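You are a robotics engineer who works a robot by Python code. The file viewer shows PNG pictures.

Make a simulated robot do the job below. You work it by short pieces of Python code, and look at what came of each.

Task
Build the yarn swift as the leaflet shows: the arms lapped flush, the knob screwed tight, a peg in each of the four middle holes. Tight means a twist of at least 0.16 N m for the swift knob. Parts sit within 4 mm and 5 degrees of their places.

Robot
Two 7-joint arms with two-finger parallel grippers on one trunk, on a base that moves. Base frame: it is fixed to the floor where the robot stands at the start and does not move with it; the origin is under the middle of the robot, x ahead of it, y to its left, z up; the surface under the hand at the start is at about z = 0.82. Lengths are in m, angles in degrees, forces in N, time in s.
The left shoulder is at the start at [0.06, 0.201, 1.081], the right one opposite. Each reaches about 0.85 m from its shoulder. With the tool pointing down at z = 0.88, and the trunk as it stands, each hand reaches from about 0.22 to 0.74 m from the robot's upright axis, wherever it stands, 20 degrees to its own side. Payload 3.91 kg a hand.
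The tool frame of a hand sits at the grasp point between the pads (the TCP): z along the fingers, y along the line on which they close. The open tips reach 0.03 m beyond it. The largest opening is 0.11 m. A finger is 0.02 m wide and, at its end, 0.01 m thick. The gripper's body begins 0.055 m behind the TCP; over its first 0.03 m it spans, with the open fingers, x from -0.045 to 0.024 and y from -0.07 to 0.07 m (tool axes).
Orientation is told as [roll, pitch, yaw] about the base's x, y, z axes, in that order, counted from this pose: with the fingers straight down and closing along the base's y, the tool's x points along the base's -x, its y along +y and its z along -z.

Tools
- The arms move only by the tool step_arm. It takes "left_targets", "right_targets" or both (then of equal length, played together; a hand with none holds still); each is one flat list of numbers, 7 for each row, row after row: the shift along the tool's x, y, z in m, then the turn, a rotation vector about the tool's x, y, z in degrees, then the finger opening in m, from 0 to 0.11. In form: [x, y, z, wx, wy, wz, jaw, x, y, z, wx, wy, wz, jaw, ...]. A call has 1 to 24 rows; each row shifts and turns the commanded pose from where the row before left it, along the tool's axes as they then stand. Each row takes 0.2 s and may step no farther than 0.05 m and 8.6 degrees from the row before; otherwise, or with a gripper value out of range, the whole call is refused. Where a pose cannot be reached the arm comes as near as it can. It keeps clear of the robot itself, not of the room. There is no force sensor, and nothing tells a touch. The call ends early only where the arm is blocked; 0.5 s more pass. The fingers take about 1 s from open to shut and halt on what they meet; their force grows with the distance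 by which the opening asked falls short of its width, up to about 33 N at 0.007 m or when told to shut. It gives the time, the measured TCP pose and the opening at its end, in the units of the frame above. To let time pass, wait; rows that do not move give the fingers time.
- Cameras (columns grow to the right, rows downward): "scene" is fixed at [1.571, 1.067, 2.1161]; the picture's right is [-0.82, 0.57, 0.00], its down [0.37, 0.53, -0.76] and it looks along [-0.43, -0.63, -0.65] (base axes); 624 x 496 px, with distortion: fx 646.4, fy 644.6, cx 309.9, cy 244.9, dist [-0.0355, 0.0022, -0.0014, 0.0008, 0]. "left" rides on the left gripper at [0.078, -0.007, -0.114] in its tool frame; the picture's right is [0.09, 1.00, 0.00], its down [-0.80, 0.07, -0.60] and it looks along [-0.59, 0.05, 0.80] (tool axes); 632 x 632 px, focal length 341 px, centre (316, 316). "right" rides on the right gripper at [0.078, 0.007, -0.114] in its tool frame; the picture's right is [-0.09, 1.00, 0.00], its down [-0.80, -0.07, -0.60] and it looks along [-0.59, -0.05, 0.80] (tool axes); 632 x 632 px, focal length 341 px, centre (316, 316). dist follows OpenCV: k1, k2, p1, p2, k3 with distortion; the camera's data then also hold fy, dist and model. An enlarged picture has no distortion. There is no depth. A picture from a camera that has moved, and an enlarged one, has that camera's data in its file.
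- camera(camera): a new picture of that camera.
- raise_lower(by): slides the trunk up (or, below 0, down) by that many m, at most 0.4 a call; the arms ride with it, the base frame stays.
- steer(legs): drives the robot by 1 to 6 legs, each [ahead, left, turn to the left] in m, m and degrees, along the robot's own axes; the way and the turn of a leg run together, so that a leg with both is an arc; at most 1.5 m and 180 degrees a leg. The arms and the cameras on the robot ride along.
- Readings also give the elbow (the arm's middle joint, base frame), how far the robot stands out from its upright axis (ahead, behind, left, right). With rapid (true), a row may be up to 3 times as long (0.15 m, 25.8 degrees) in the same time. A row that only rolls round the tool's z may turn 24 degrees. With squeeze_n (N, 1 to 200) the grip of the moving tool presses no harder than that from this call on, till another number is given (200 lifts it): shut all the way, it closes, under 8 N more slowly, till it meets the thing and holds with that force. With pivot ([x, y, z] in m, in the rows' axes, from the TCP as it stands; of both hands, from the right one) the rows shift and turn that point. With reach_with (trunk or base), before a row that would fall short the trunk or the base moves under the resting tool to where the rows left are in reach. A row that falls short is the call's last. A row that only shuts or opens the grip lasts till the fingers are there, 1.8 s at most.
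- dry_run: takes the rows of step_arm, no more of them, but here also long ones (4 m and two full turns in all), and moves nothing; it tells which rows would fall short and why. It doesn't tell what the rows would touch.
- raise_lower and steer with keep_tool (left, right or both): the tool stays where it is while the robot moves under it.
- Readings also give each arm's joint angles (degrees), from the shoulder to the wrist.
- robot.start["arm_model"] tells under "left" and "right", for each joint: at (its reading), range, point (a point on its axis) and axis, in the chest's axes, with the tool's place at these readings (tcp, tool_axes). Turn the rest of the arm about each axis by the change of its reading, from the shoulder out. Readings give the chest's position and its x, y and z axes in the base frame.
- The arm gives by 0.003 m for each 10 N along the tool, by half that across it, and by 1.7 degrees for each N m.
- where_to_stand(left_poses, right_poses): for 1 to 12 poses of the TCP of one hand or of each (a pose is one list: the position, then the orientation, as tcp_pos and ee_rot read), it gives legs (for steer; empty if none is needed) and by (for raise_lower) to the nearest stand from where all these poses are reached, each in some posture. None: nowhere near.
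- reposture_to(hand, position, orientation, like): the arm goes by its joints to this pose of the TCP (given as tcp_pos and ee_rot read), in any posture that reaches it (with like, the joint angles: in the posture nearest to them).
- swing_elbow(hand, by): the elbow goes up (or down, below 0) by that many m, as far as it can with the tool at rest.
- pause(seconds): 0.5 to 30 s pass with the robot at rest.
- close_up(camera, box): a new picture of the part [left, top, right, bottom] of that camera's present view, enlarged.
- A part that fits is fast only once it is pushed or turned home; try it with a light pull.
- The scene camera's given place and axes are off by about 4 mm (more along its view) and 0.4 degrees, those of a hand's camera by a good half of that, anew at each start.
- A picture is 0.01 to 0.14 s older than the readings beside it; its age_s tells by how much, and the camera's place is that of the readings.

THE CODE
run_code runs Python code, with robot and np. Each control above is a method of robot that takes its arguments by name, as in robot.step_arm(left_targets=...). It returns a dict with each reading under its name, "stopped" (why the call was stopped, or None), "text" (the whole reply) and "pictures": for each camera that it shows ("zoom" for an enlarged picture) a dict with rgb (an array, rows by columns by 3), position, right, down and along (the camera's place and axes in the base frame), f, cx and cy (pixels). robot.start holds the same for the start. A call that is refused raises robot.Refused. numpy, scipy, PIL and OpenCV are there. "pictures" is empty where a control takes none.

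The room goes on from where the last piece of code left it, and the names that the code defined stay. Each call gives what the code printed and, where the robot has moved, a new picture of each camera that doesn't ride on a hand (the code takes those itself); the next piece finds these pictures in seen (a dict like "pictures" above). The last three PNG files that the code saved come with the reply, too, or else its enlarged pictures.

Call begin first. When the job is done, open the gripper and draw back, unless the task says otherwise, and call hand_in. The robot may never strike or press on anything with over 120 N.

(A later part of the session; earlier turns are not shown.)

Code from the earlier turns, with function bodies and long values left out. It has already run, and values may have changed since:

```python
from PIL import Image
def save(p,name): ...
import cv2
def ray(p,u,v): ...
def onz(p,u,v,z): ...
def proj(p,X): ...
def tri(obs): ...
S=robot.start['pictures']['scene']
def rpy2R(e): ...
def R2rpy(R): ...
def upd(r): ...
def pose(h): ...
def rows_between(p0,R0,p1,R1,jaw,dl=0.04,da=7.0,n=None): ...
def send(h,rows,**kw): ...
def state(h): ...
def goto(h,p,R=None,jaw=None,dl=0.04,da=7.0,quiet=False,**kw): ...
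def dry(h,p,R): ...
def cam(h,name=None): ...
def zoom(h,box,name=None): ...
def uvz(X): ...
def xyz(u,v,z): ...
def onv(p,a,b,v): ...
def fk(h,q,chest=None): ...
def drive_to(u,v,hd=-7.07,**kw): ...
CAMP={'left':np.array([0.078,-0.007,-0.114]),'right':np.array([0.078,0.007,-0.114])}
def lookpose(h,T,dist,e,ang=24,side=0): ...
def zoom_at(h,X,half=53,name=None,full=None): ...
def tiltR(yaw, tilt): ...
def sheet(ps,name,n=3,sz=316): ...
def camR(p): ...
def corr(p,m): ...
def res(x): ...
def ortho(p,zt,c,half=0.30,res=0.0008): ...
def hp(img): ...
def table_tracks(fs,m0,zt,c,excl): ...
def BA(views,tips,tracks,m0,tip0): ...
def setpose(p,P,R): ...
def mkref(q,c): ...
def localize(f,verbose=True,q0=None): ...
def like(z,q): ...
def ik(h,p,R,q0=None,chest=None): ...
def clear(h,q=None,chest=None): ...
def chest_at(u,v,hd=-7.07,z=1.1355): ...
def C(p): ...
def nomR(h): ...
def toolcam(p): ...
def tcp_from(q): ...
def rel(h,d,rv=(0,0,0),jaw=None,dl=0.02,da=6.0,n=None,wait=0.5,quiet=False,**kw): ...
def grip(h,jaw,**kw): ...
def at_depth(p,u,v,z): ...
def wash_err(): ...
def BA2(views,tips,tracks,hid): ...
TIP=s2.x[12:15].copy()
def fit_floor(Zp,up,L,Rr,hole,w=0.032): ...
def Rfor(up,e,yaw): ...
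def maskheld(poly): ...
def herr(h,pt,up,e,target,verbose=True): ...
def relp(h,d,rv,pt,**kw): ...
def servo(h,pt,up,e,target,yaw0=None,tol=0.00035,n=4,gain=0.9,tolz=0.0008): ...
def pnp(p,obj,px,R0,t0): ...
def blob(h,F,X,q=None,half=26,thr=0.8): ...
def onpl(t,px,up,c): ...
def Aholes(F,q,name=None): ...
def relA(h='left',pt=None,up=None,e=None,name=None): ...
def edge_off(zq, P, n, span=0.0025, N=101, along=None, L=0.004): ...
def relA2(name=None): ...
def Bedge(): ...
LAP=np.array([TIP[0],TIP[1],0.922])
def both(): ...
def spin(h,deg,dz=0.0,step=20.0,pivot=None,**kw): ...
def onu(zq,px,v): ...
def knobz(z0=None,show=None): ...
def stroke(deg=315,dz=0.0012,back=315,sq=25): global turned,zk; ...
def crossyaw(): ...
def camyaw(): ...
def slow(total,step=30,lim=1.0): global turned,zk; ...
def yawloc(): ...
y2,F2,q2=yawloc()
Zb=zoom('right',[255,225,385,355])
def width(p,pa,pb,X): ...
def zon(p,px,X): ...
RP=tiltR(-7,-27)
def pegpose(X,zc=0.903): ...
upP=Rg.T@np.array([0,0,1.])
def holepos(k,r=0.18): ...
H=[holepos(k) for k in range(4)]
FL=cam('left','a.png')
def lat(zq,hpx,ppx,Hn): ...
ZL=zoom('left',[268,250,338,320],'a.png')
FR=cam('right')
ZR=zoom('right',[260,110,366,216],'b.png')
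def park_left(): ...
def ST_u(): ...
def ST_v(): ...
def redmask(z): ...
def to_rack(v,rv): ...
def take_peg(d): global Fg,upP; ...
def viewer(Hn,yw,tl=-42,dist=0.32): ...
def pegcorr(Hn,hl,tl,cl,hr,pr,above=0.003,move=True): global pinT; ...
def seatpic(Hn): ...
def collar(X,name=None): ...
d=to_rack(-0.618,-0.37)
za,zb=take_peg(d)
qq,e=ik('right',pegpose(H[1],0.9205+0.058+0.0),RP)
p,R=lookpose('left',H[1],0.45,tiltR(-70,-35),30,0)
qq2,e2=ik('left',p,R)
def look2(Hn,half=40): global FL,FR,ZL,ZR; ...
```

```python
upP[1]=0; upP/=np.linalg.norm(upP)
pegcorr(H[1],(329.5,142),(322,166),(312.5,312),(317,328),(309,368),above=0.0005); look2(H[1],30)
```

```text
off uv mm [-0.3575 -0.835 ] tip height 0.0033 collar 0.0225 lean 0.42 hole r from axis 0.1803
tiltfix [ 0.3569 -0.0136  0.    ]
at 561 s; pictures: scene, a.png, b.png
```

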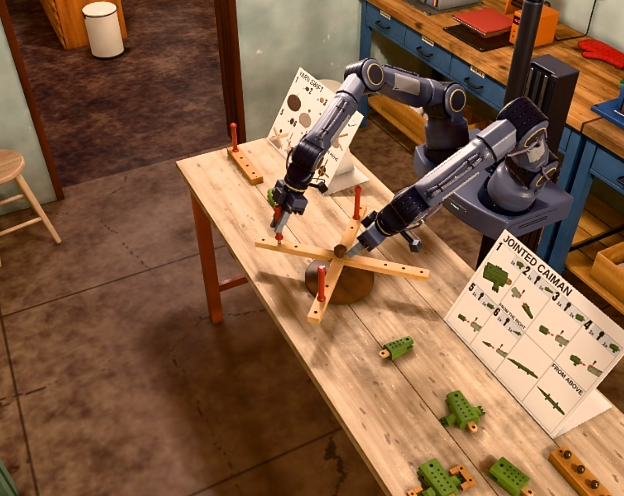

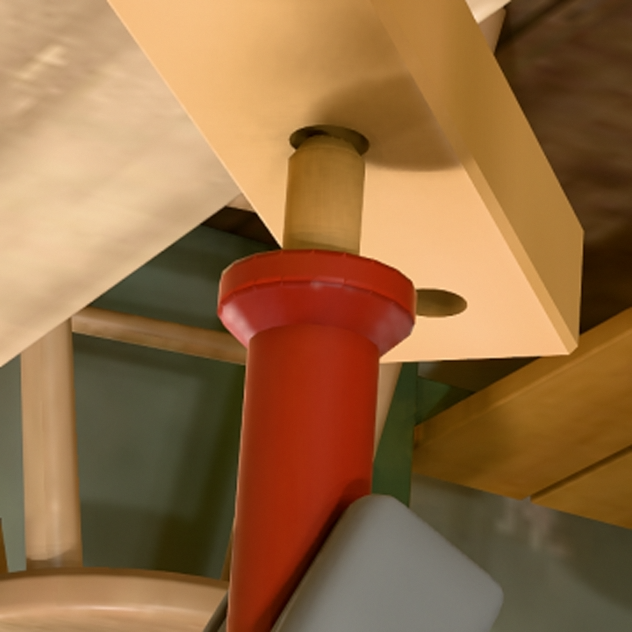

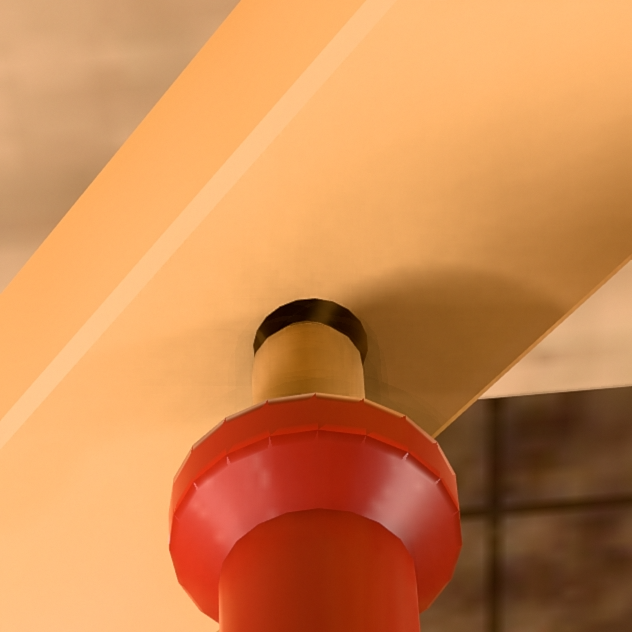

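```python
def seatpic(Hn,half=26): return zoom_at('left',Hn+[0,0,0.008],half=half,full=FL)
ims=[]
for dz in (0.005,0.005,0.005,0.003,0.003):
    rel('right',[0,0,-dz],dl=0.00125,quiet=True); ims.append(seatpic(H[1]))
sheet(ims,'a.png',n=3,sz=400)
```

```text
at 569 s; pictures: scene, a.png
```

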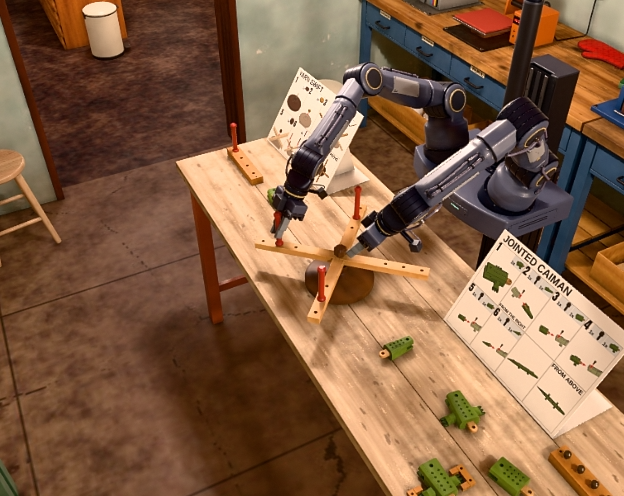

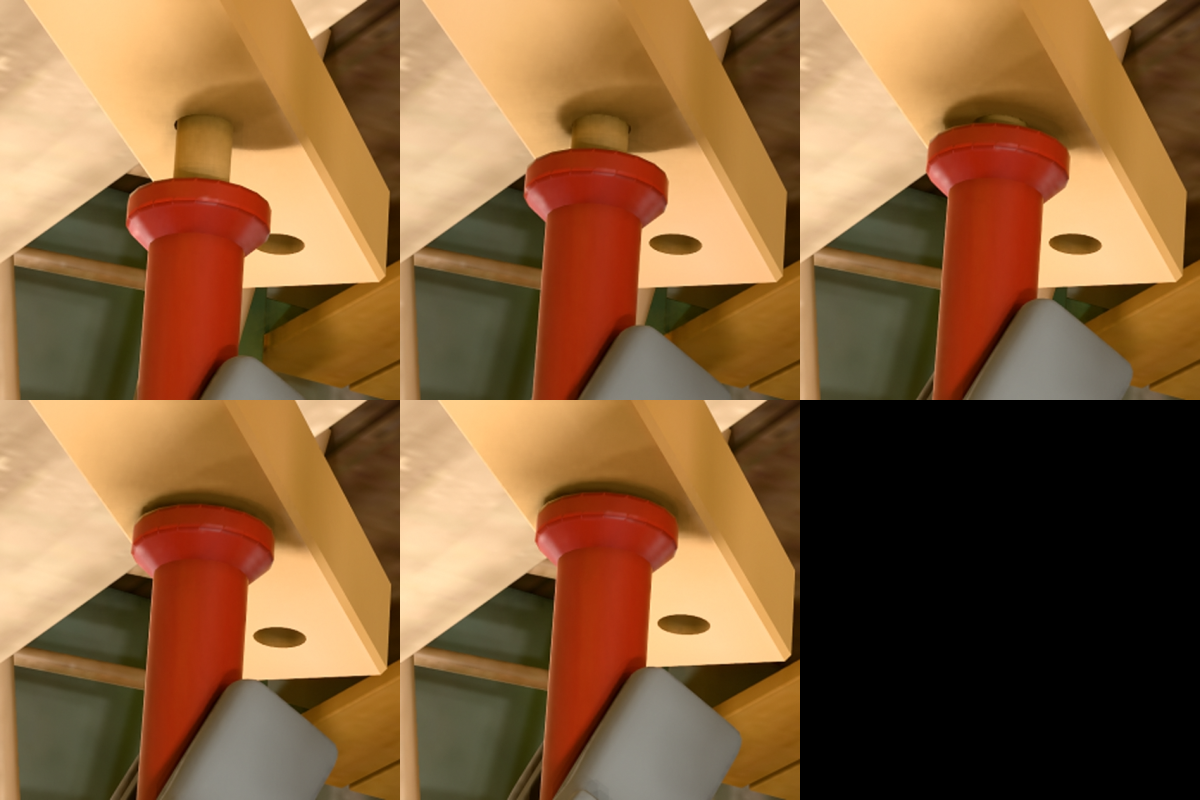

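```python
ims=[]
rel('right',[0,0,0.002],dl=0.001,quiet=True); ims.append(seatpic(H[1]))
grip('right',0.045); ims.append(seatpic(H[1])); rel('right',xyz(-0.01,0,0.13),dl=0.015); ims.append(seatpic(H[1]))
sheet(ims,'a.png',n=3,sz=474); cam('left','b.png')
```

```text
right [ 0.8424 -0.1502  0.9816] [  0.1 -26.7  -6.7] open 0.0446 q [-10.6, 67.8, 10.4, 53.7, -49.1, 45.1, 38.7] elbow [0.4799, -0.2519, 1.2829] t 571.8
right [ 0.8325 -0.1473  1.1101] [  0.1 -26.7  -6.7] open 0.0446 q [-13.6, 57.9, 14.5, 50.3, -45.4, 59.0, 33.3] elbow [0.4475, -0.2541, 1.3358] t 574.6
at 575 s; pictures: scene, a.png, b.png
```

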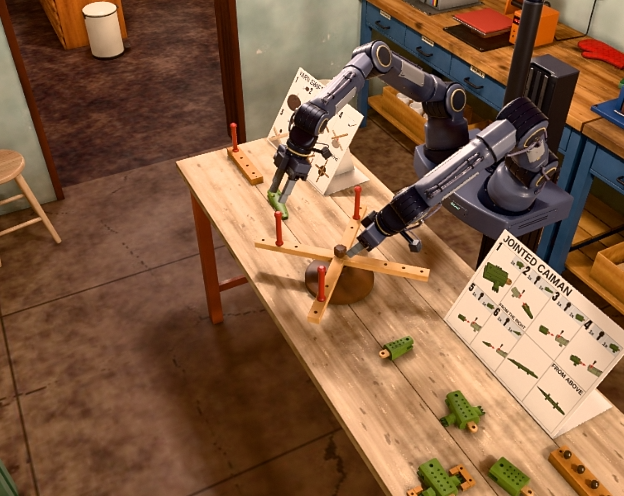

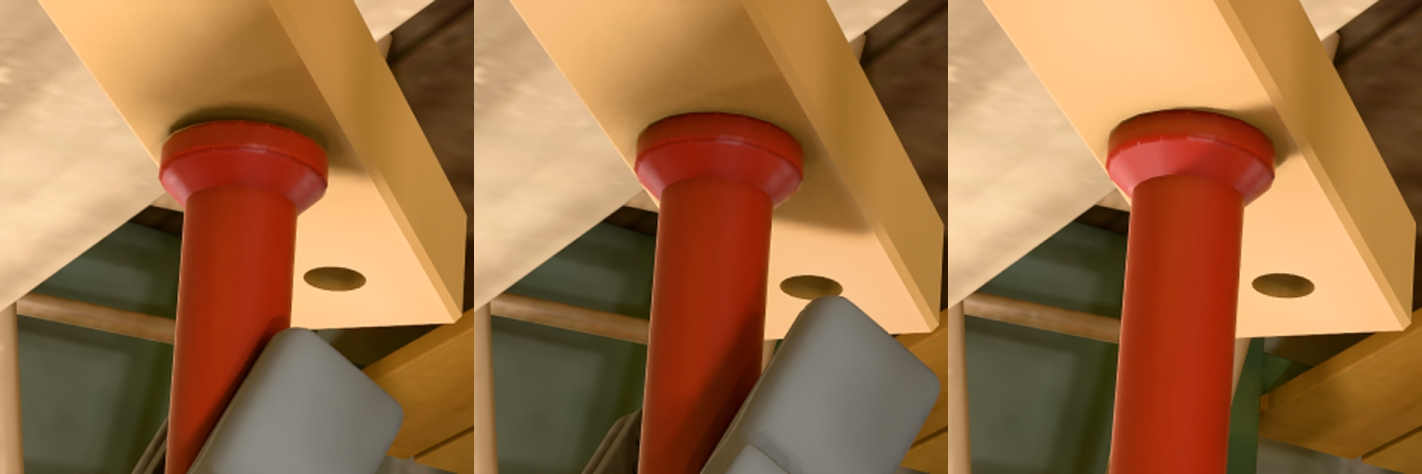

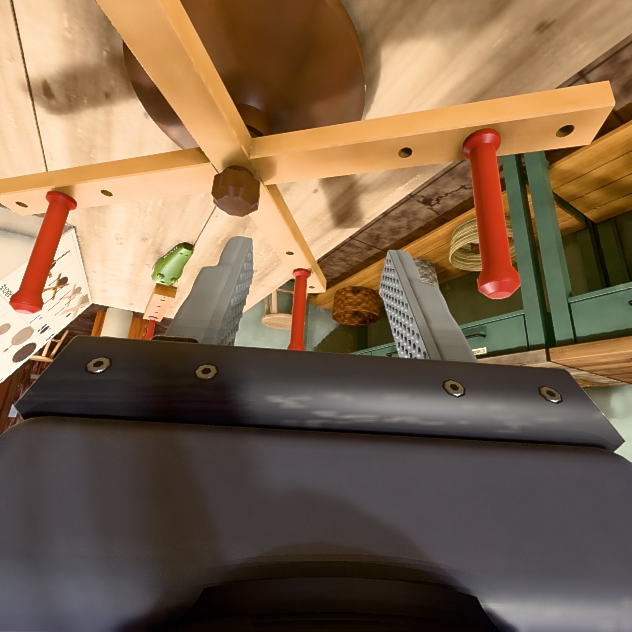

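```python
d=to_rack(-0.673,-0.38)
```

```text
robot [ 0.1257 -0.3856  0.    ] -7.1
grasp q [ 13.  51.   0.  88. -49.  15.  26.] 0.01 [0.191 0.168 0.215]
high [ 0.7418 -0.672   0.8478] 0.02443383195459006
right [ 0.6494 -0.7569  0.9532] [ -0.2 -27.3  -7.2] open 0.0446 q [12.9, 45.2, 3.6, 88.8, -46.9, 20.7, 24.8] elbow [0.3276, -0.7583, 1.3506] t 590.1
[0.206 0.187 0.221]
low [ 0.7387 -0.6732  0.8478] 0.024248517606069366 [-0.001  -0.0003 -0.0438]
at 590 s; pictures: scene, b.png, a.png
```

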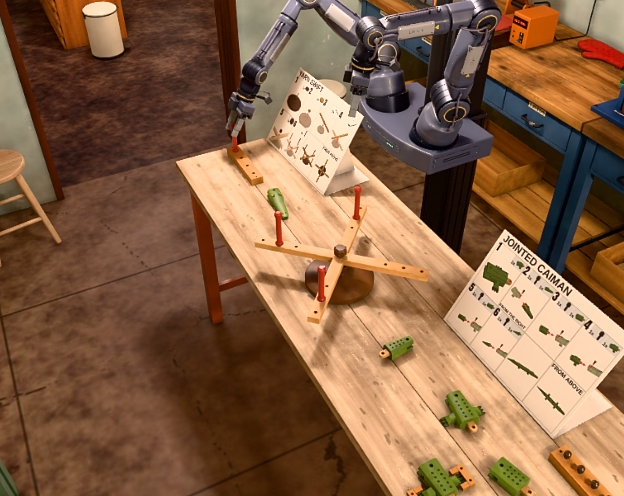

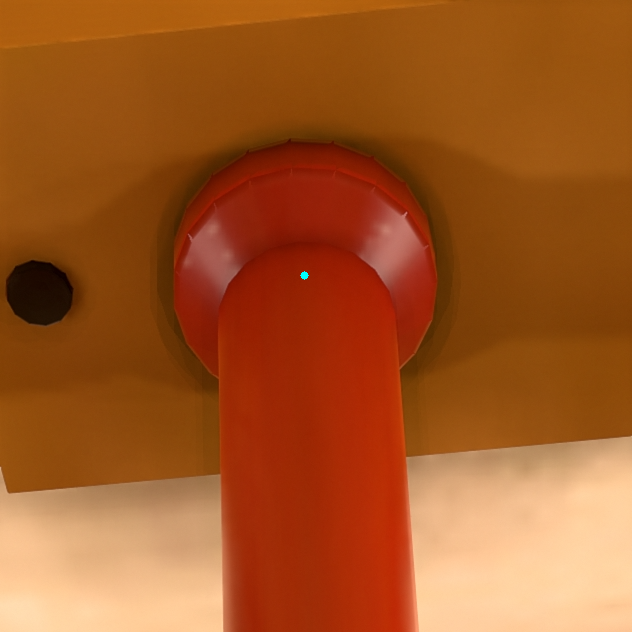

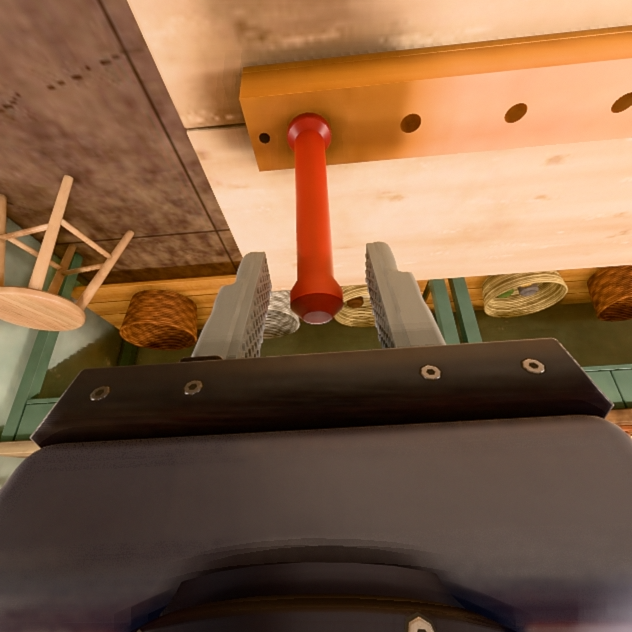

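```python
za,zb=take_peg(d); upP[1]=0; upP/=np.linalg.norm(upP)
r=drive_to(0.08,0.24,-7.07)
qq,e=ik('right',pegpose(H[3],0.9205+0.058+0.0),RP); print(qq.round(0),round(e,2),clear('right',qq))
p,R=lookpose('left',H[3],0.33,tiltR(-110,-40),30,0); qq2,e2=ik('left',p,R,[20,50,0,70,20,70,-110]); print(uvz(p),uvz(p+R@CAMP['left']),qq2.round(0),round(e2,2),clear('left',qq2))
assert e<1 and e2<1 and clear('right',qq).min()>0.12 and clear('left',qq2).min()>0.12
goto('right',pegpose(H[3],1.19),RP,dl=0.025); goto('right',pegpose(H[3],0.9205+0.058+0.033),RP,dl=0.015)
goto('left',xyz(0.62,0.44,1.24),tiltR(-100,-20),quiet=True)
viewer(H[3],-110,-40,0.33); look2(H[3],40)
```

```text
right [ 0.6478 -0.7569  0.9104] [ -0.2 -27.3  -7.2] open 0.0446 q [11.6, 50.2, -1.1, 88.4, -48.7, 14.7, 27.8] elbow [0.3508, -0.7565, 1.3314] t 591.8
[0.192 0.17  0.213]
right [ 0.6476 -0.757   0.9107] [ -0.1 -27.   -7.3] open 0.0145 q [11.7, 50.2, -0.9, 88.3, -48.6, 15.0, 27.6] elbow [0.3478, -0.7577, 1.3301] t 593.2
right [ 0.6479 -0.7563  0.9456] [ -0.1 -27.   -7.3] open 0.0145 q [12.4, 46.0, 2.3, 89.0, -46.7, 19.5, 25.0] elbow [0.3292, -0.7611, 1.3474] t 595.8
right [ 0.6312 -0.734   1.215 ] [ -0.1 -27.   -7.3] open 0.0145 q [8.6, 23.0, 17.1, 77.2, -32.7, 57.6, 13.0] elbow [0.2268, -0.7417, 1.4283] t 599.1
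robot [0.082  0.2514 0.    ] -6.9
[-22.  46.   2. 105. -72.  31.  83.] 0.01 [0.383 0.193 0.191]
[0.6473 0.382  0.9962] [0.6702 0.5132 1.0334] [   8.   54.    4.   68.   16.   68. -114.] 0.0 [0.191 0.205 0.257]
right [0.6183 0.1364 1.1992] [ -0.3 -27.   -6.8] open 0.0145 q [-21.2, 27.2, 16.5, 89.7, -45.9, 59.9, 52.6] elbow [0.2801, -0.0373, 1.4494] t 605.4
right [0.6191 0.1363 1.0154] [  0.1 -27.2  -7. ] open 0.0145 q [-21.9, 41.7, 4.6, 104.2, -66.9, 33.8, 77.2] elbow [0.3507, -0.0053, 1.413] t 608.3
every row is in reach
left [0.6894 0.2976 0.9943] [   0.1  -40.1 -109.9] open 0.0595 q [9.8, 54.5, 7.5, 68.8, 13.2, 67.6, -112.3] elbow [0.4794, 0.5055, 1.3131] t 614.2
[0.19  0.204 0.257]
at 615 s; pictures: scene, a.png, b.png
```

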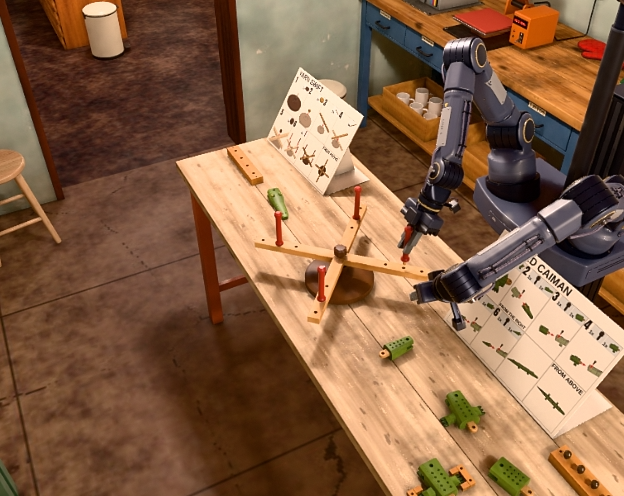

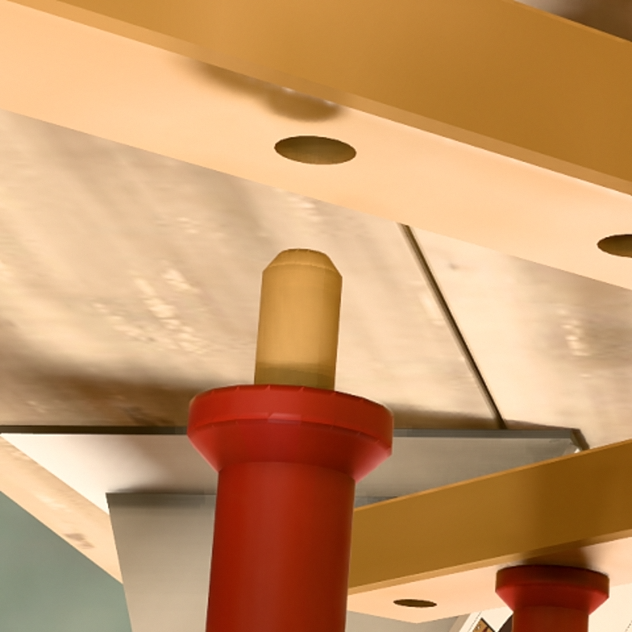

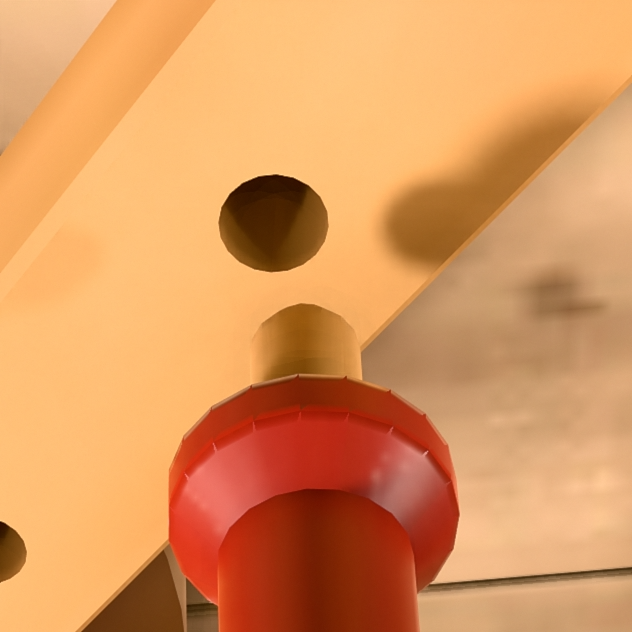

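```python
pegcorr(H[3],(315.5,150),(303,258),(291.5,418),(274,223),(306,350)); look2(H[3],40)
```

```text
off uv mm [-0.0286  2.2676] tip height 0.0137 collar 0.0334 lean 0.13 hole r from axis 0.1803
tiltfix [-0.0185  0.0733  0.    ]
at 616 s; pictures: scene, a.png, b.png
```

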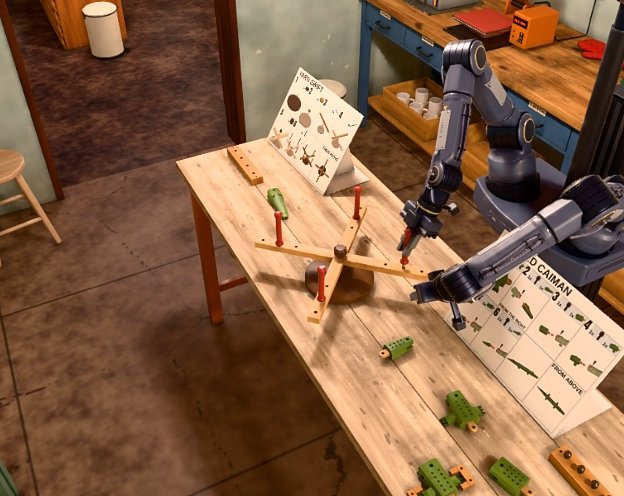

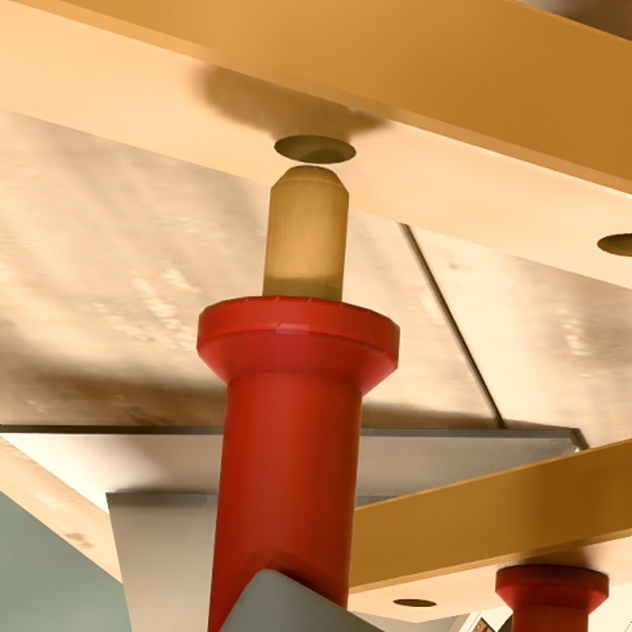

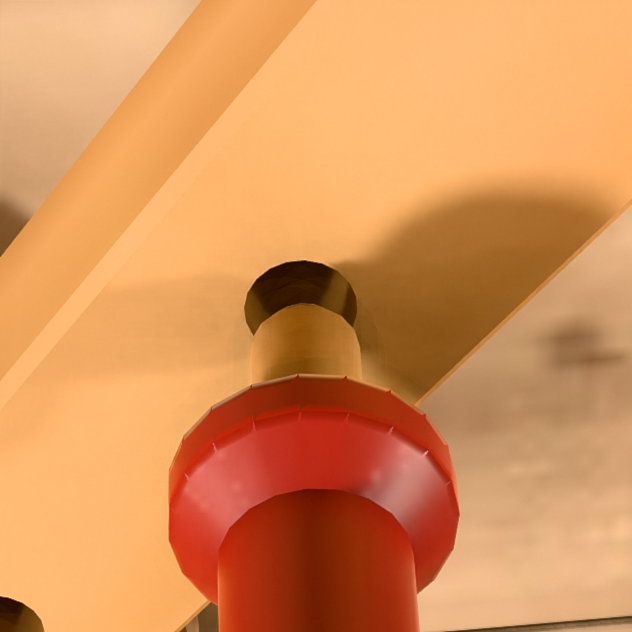

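```python
pegcorr(H[3],(315.5,149),(310.5,175),(299.5,330),(301,310),(306,350),above=0.0)
ims=[seatpic(H[3],32)]
for dz in (0.005,0.005,0.005,0.003,0.003):
    rel('right',[0,0,-dz],dl=0.00125,quiet=True); ims.append(seatpic(H[3],32))
sheet(ims,'a.png',n=3,sz=400)
```

```text
off uv mm [-0.3175  0.2612] tip height 0.0033 collar 0.0227 lean 0.17 hole r from axis 0.1796
tiltfix [-0.0538  0.0625  0.    ]
at 625 s; pictures: scene, a.png
```

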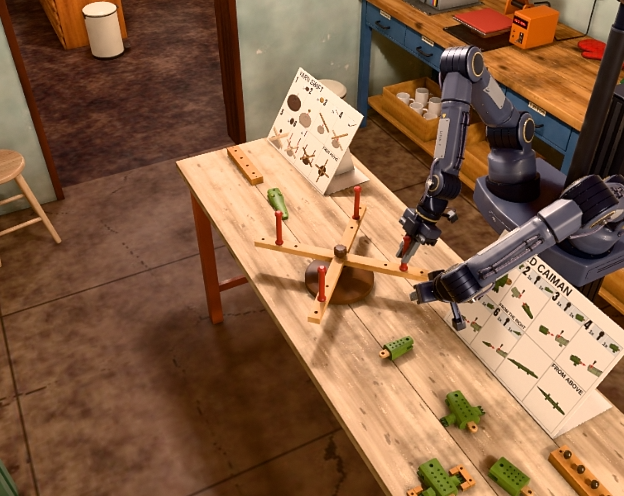

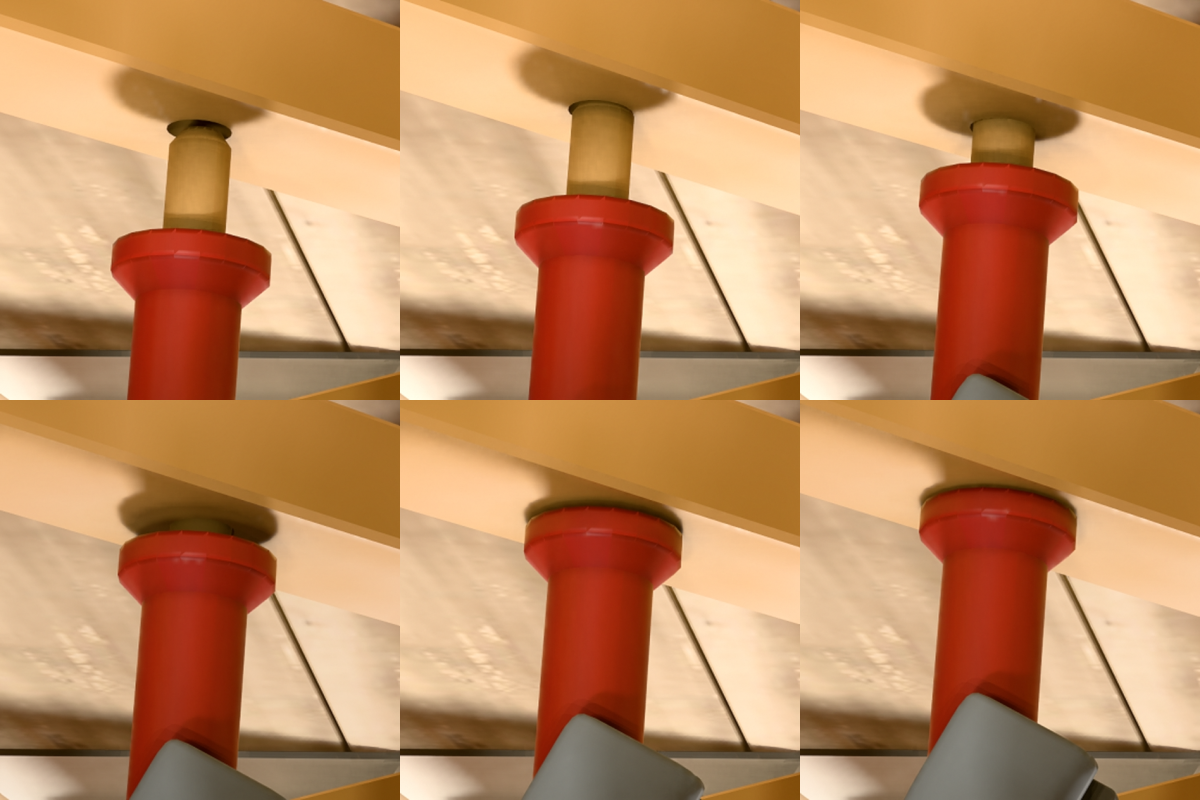

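```python
rel('right',[0,0,0.002],dl=0.001,quiet=True)
grip('right',0.045); rel('right',xyz(0,-0.0,0.13),dl=0.015)
FL=cam('left','b.png')
ims=[zoom_at('left',h+[0,0,0.008],half=28,full=FL) for h in H]
ims.append(zoom_at('left',LAP,half=45,full=FL)); ims.append(zoom('scene',[298,222,382,305]))
sheet(ims,'a.png',n=3,sz=440)
```

```text
right [0.6191 0.1333 0.983 ] [  0.1 -26.9  -7.1] open 0.0446 q [-21.6, 45.5, 2.5, 105.1, -73.4, 30.2, 83.9] elbow [0.3698, 0.0057, 1.4] t 628.3
right [0.6173 0.1354 1.1124] [  0.2 -26.9  -7.1] open 0.0446 q [-19.6, 31.9, 13.1, 99.2, -53.5, 47.0, 61.9] elbow [0.3071, -0.0321, 1.4377] t 631.5
at 632 s; pictures: scene, b.png, a.png
```

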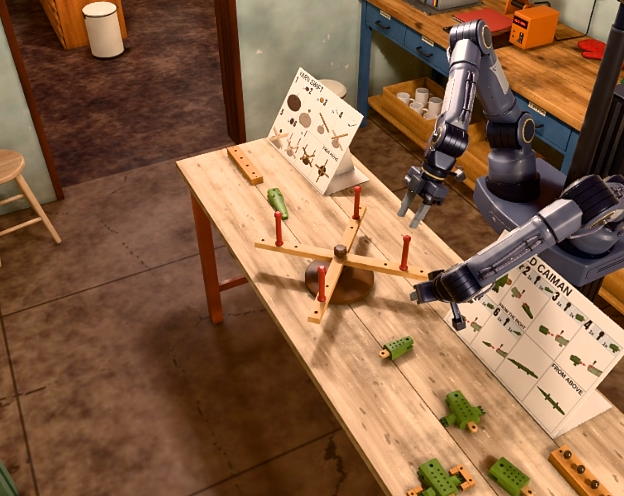

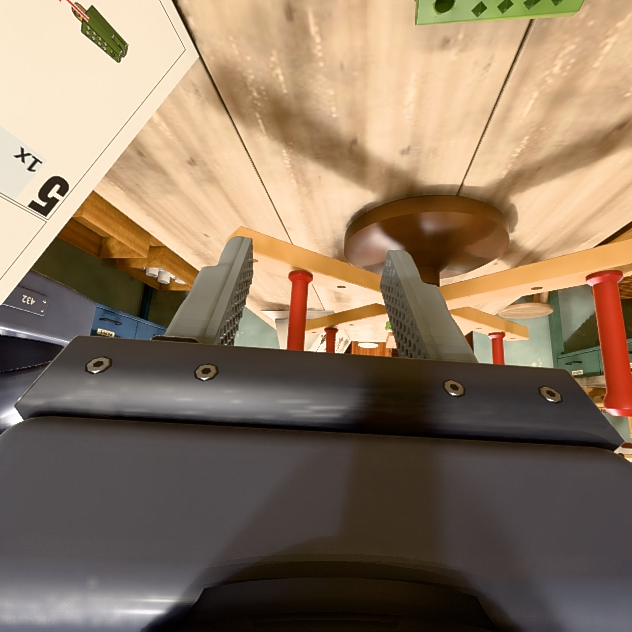

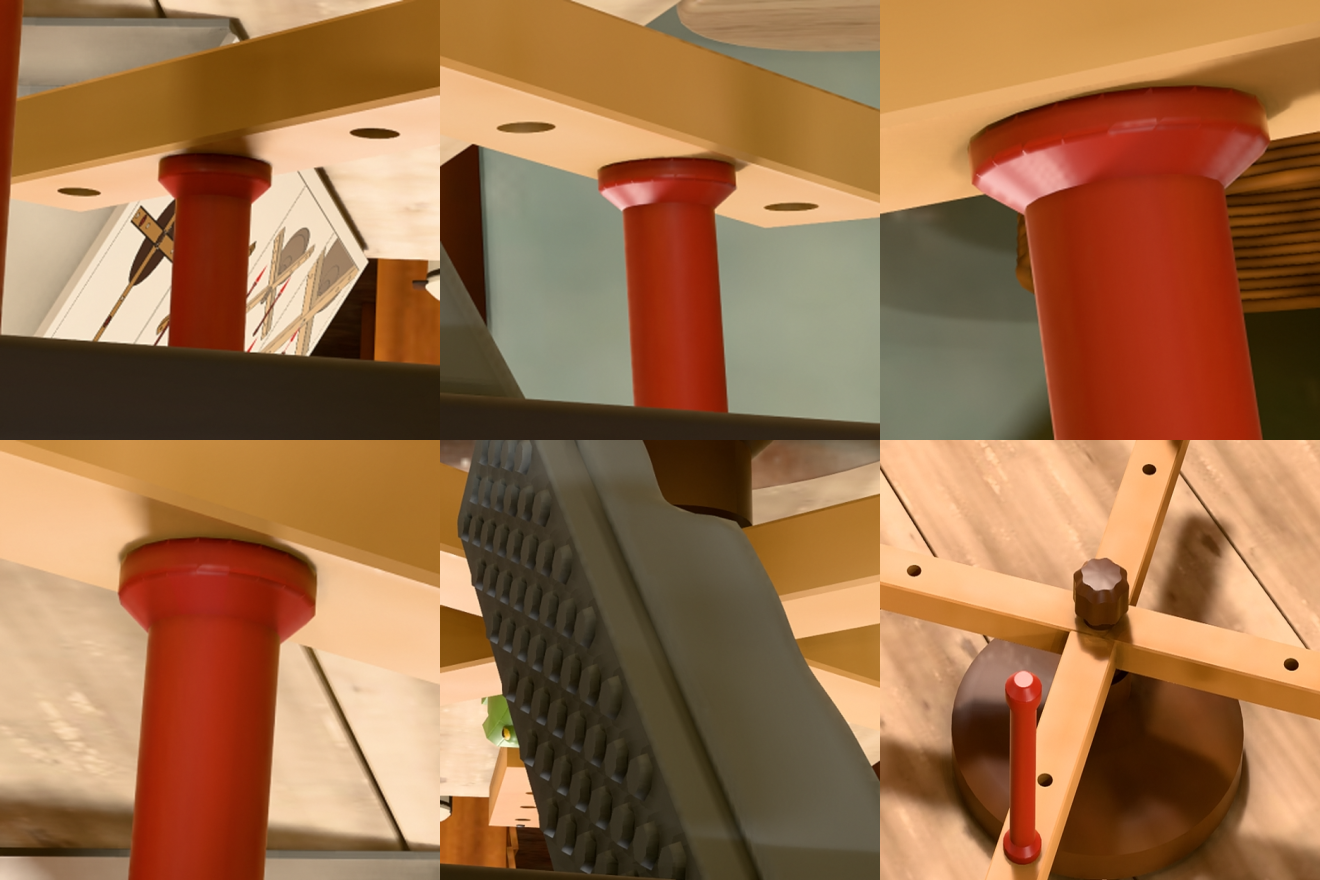

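```python
park_left()
p,R=lookpose('right',np.r_[TIP[:2],0.95],0.33,tiltR(0,0),20,0); print(p,dry('right',p,R))
goto('right',[0.63,0.10,1.15],RP,quiet=True); goto('right',p,R,dl=0.025,da=4); upd(robot.pause(seconds=0.5))
F=cam('right','b.png'); q=localize(F); Zn=zoom_at('right',np.r_[TIP[:2],0.945],half=35,full=F)
def rect(zq,z,half=0.026,n=500):
    g=(np.arange(n)-n/2)*2*half/n; X=np.stack(list(np.meshgrid(TIP[0]+g,TIP[1]+g))+[np.full((n,n),z)],-1); d=X-zq['position']; w=d@zq['along']
    return cv2.remap(np.asarray(zq['rgb']).astype(np.uint8),(zq['cx']+zq['f']*(d@zq['right'])/w).astype(np.float32),(zq['cy']+zq['f']*(d@zq['down'])/w).astype(np.float32),cv2.INTER_LINEAR)
a=rect(like(Zb,q2),0.9453); b=rect(like(Zn,q),0.9453)
for im in (a,b):
    for k in range(8): cv2.line(im,(250,250),(int(250+240*np.cos(k*np.pi/4)),int(250+240*np.sin(k*np.pi/4))),(0,255,255),1)
sheet([a,b],'a.png',n=2,sz=500)
```

```text
[ 0.6982 -0.0134  1.1461] every row is in reach
right [ 0.6996 -0.0123  1.1465] [-0.1 -0.1  0.1] open 0.0446 q [-2.6, 48.7, 17.4, 49.7, -32.5, 88.7, 10.0] elbow [0.387, -0.0654, 1.3575] t 639.4
loc n 95 d mm [0.0878 1.6653 0.7426] deg [ 0.0608 -0.0202 -0.0106] rms 0.105
at 640 s; pictures: scene, b.png, a.png
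```

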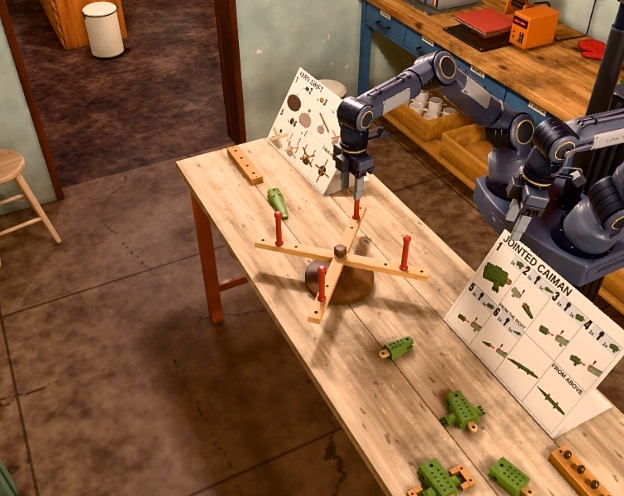

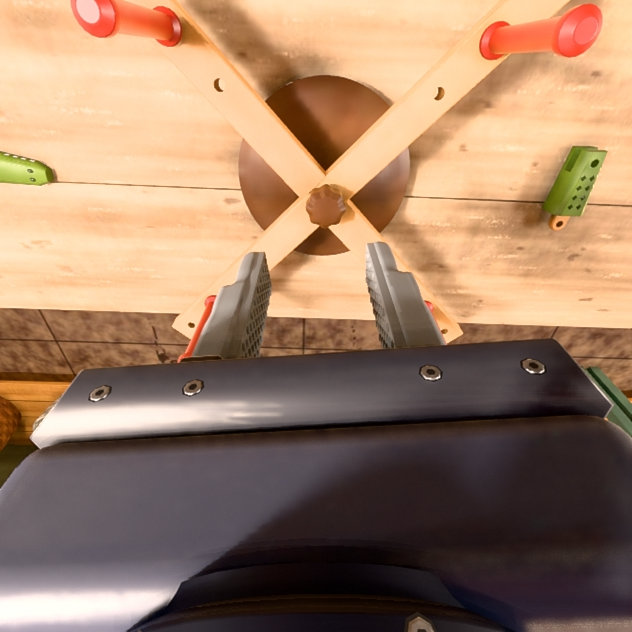

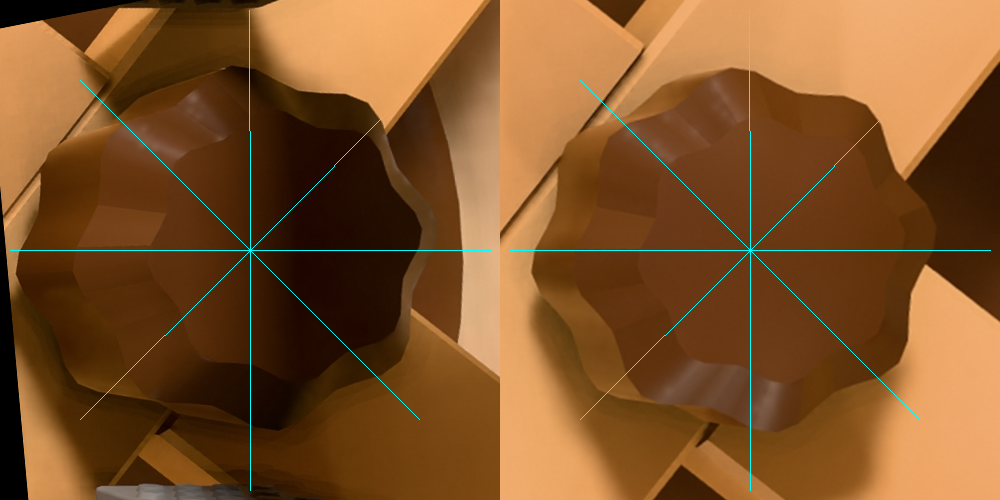

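```python
goto('right',xyz(0.48,0.02,1.25),tiltR(-7,0),jaw=0.11,dl=0.03); grip('left',0.11)
r=drive_to(-0.02,0.10,-7.07); upd(robot.pause(seconds=3)); state('left'); state('right')
Sn=cam('scene'); Image.fromarray(np.hstack([np.asarray(S['rgb']),np.asarray(Sn['rgb'])]).astype(np.uint8)).save('a.png')
zoom('scene',[240,170,445,335],'b.png')
```

```text
right [ 0.4804 -0.0407  1.2492] [-0.2 -0.1 -7. ] open 0.1101 q [4.9, 6.9, 20.3, 90.1, -21.9, 89.0, 16.6] elbow [0.1709, -0.0903, 1.4614] t 642.1
left [0.5675 0.4052 1.2416] [ -0.1 -10.1 -40.2] open 0.1097 q [-15.4, 6.2, -5.5, 91.6, -15.4, 76.6, -21.8] elbow [0.2435, 0.5317, 1.4635] t 644.1
robot [-0.0245  0.1001  0.    ] -7.0
left [0.446  0.2688 1.241 ] [ -0.1 -10.1 -40.1] open 0.1097 q [-15.4, 6.2, -5.5, 91.6, -15.4, 76.6, -21.8] elbow [0.1215, 0.3943, 1.4669] t 648.9
right [ 0.3589 -0.1787  1.2503] [ 0.1 -0.1 -6.9] open 0.1101 q [5.1, 6.7, 20.2, 90.1, -21.6, 88.9, 16.3] elbow [0.0501, -0.2288, 1.4582] t 648.9
at 649 s; pictures: scene, a.png, b.png
```

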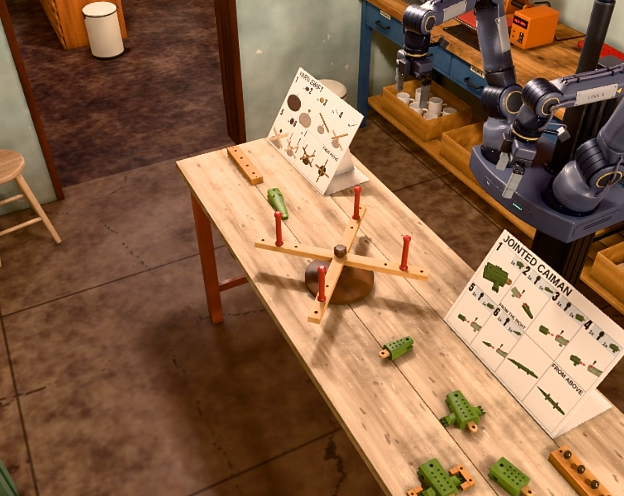

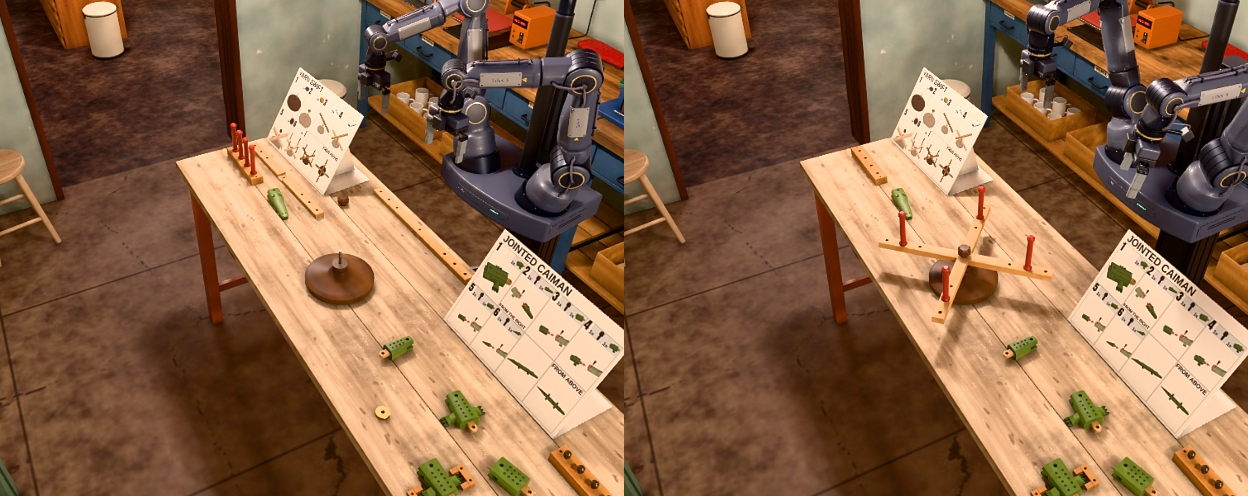

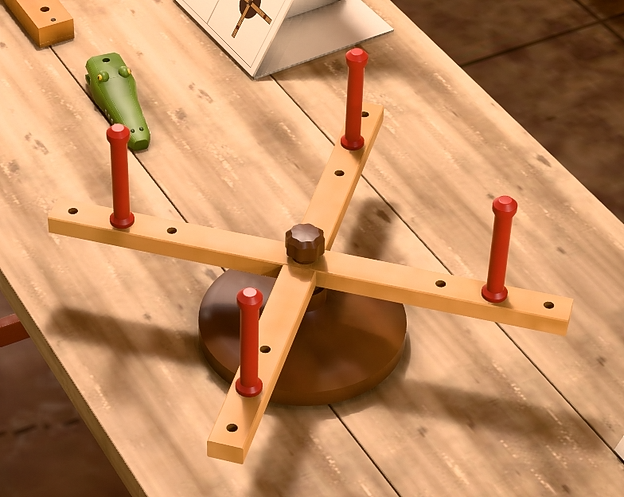

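Request:
hand_in()

```text
Handed in.
```

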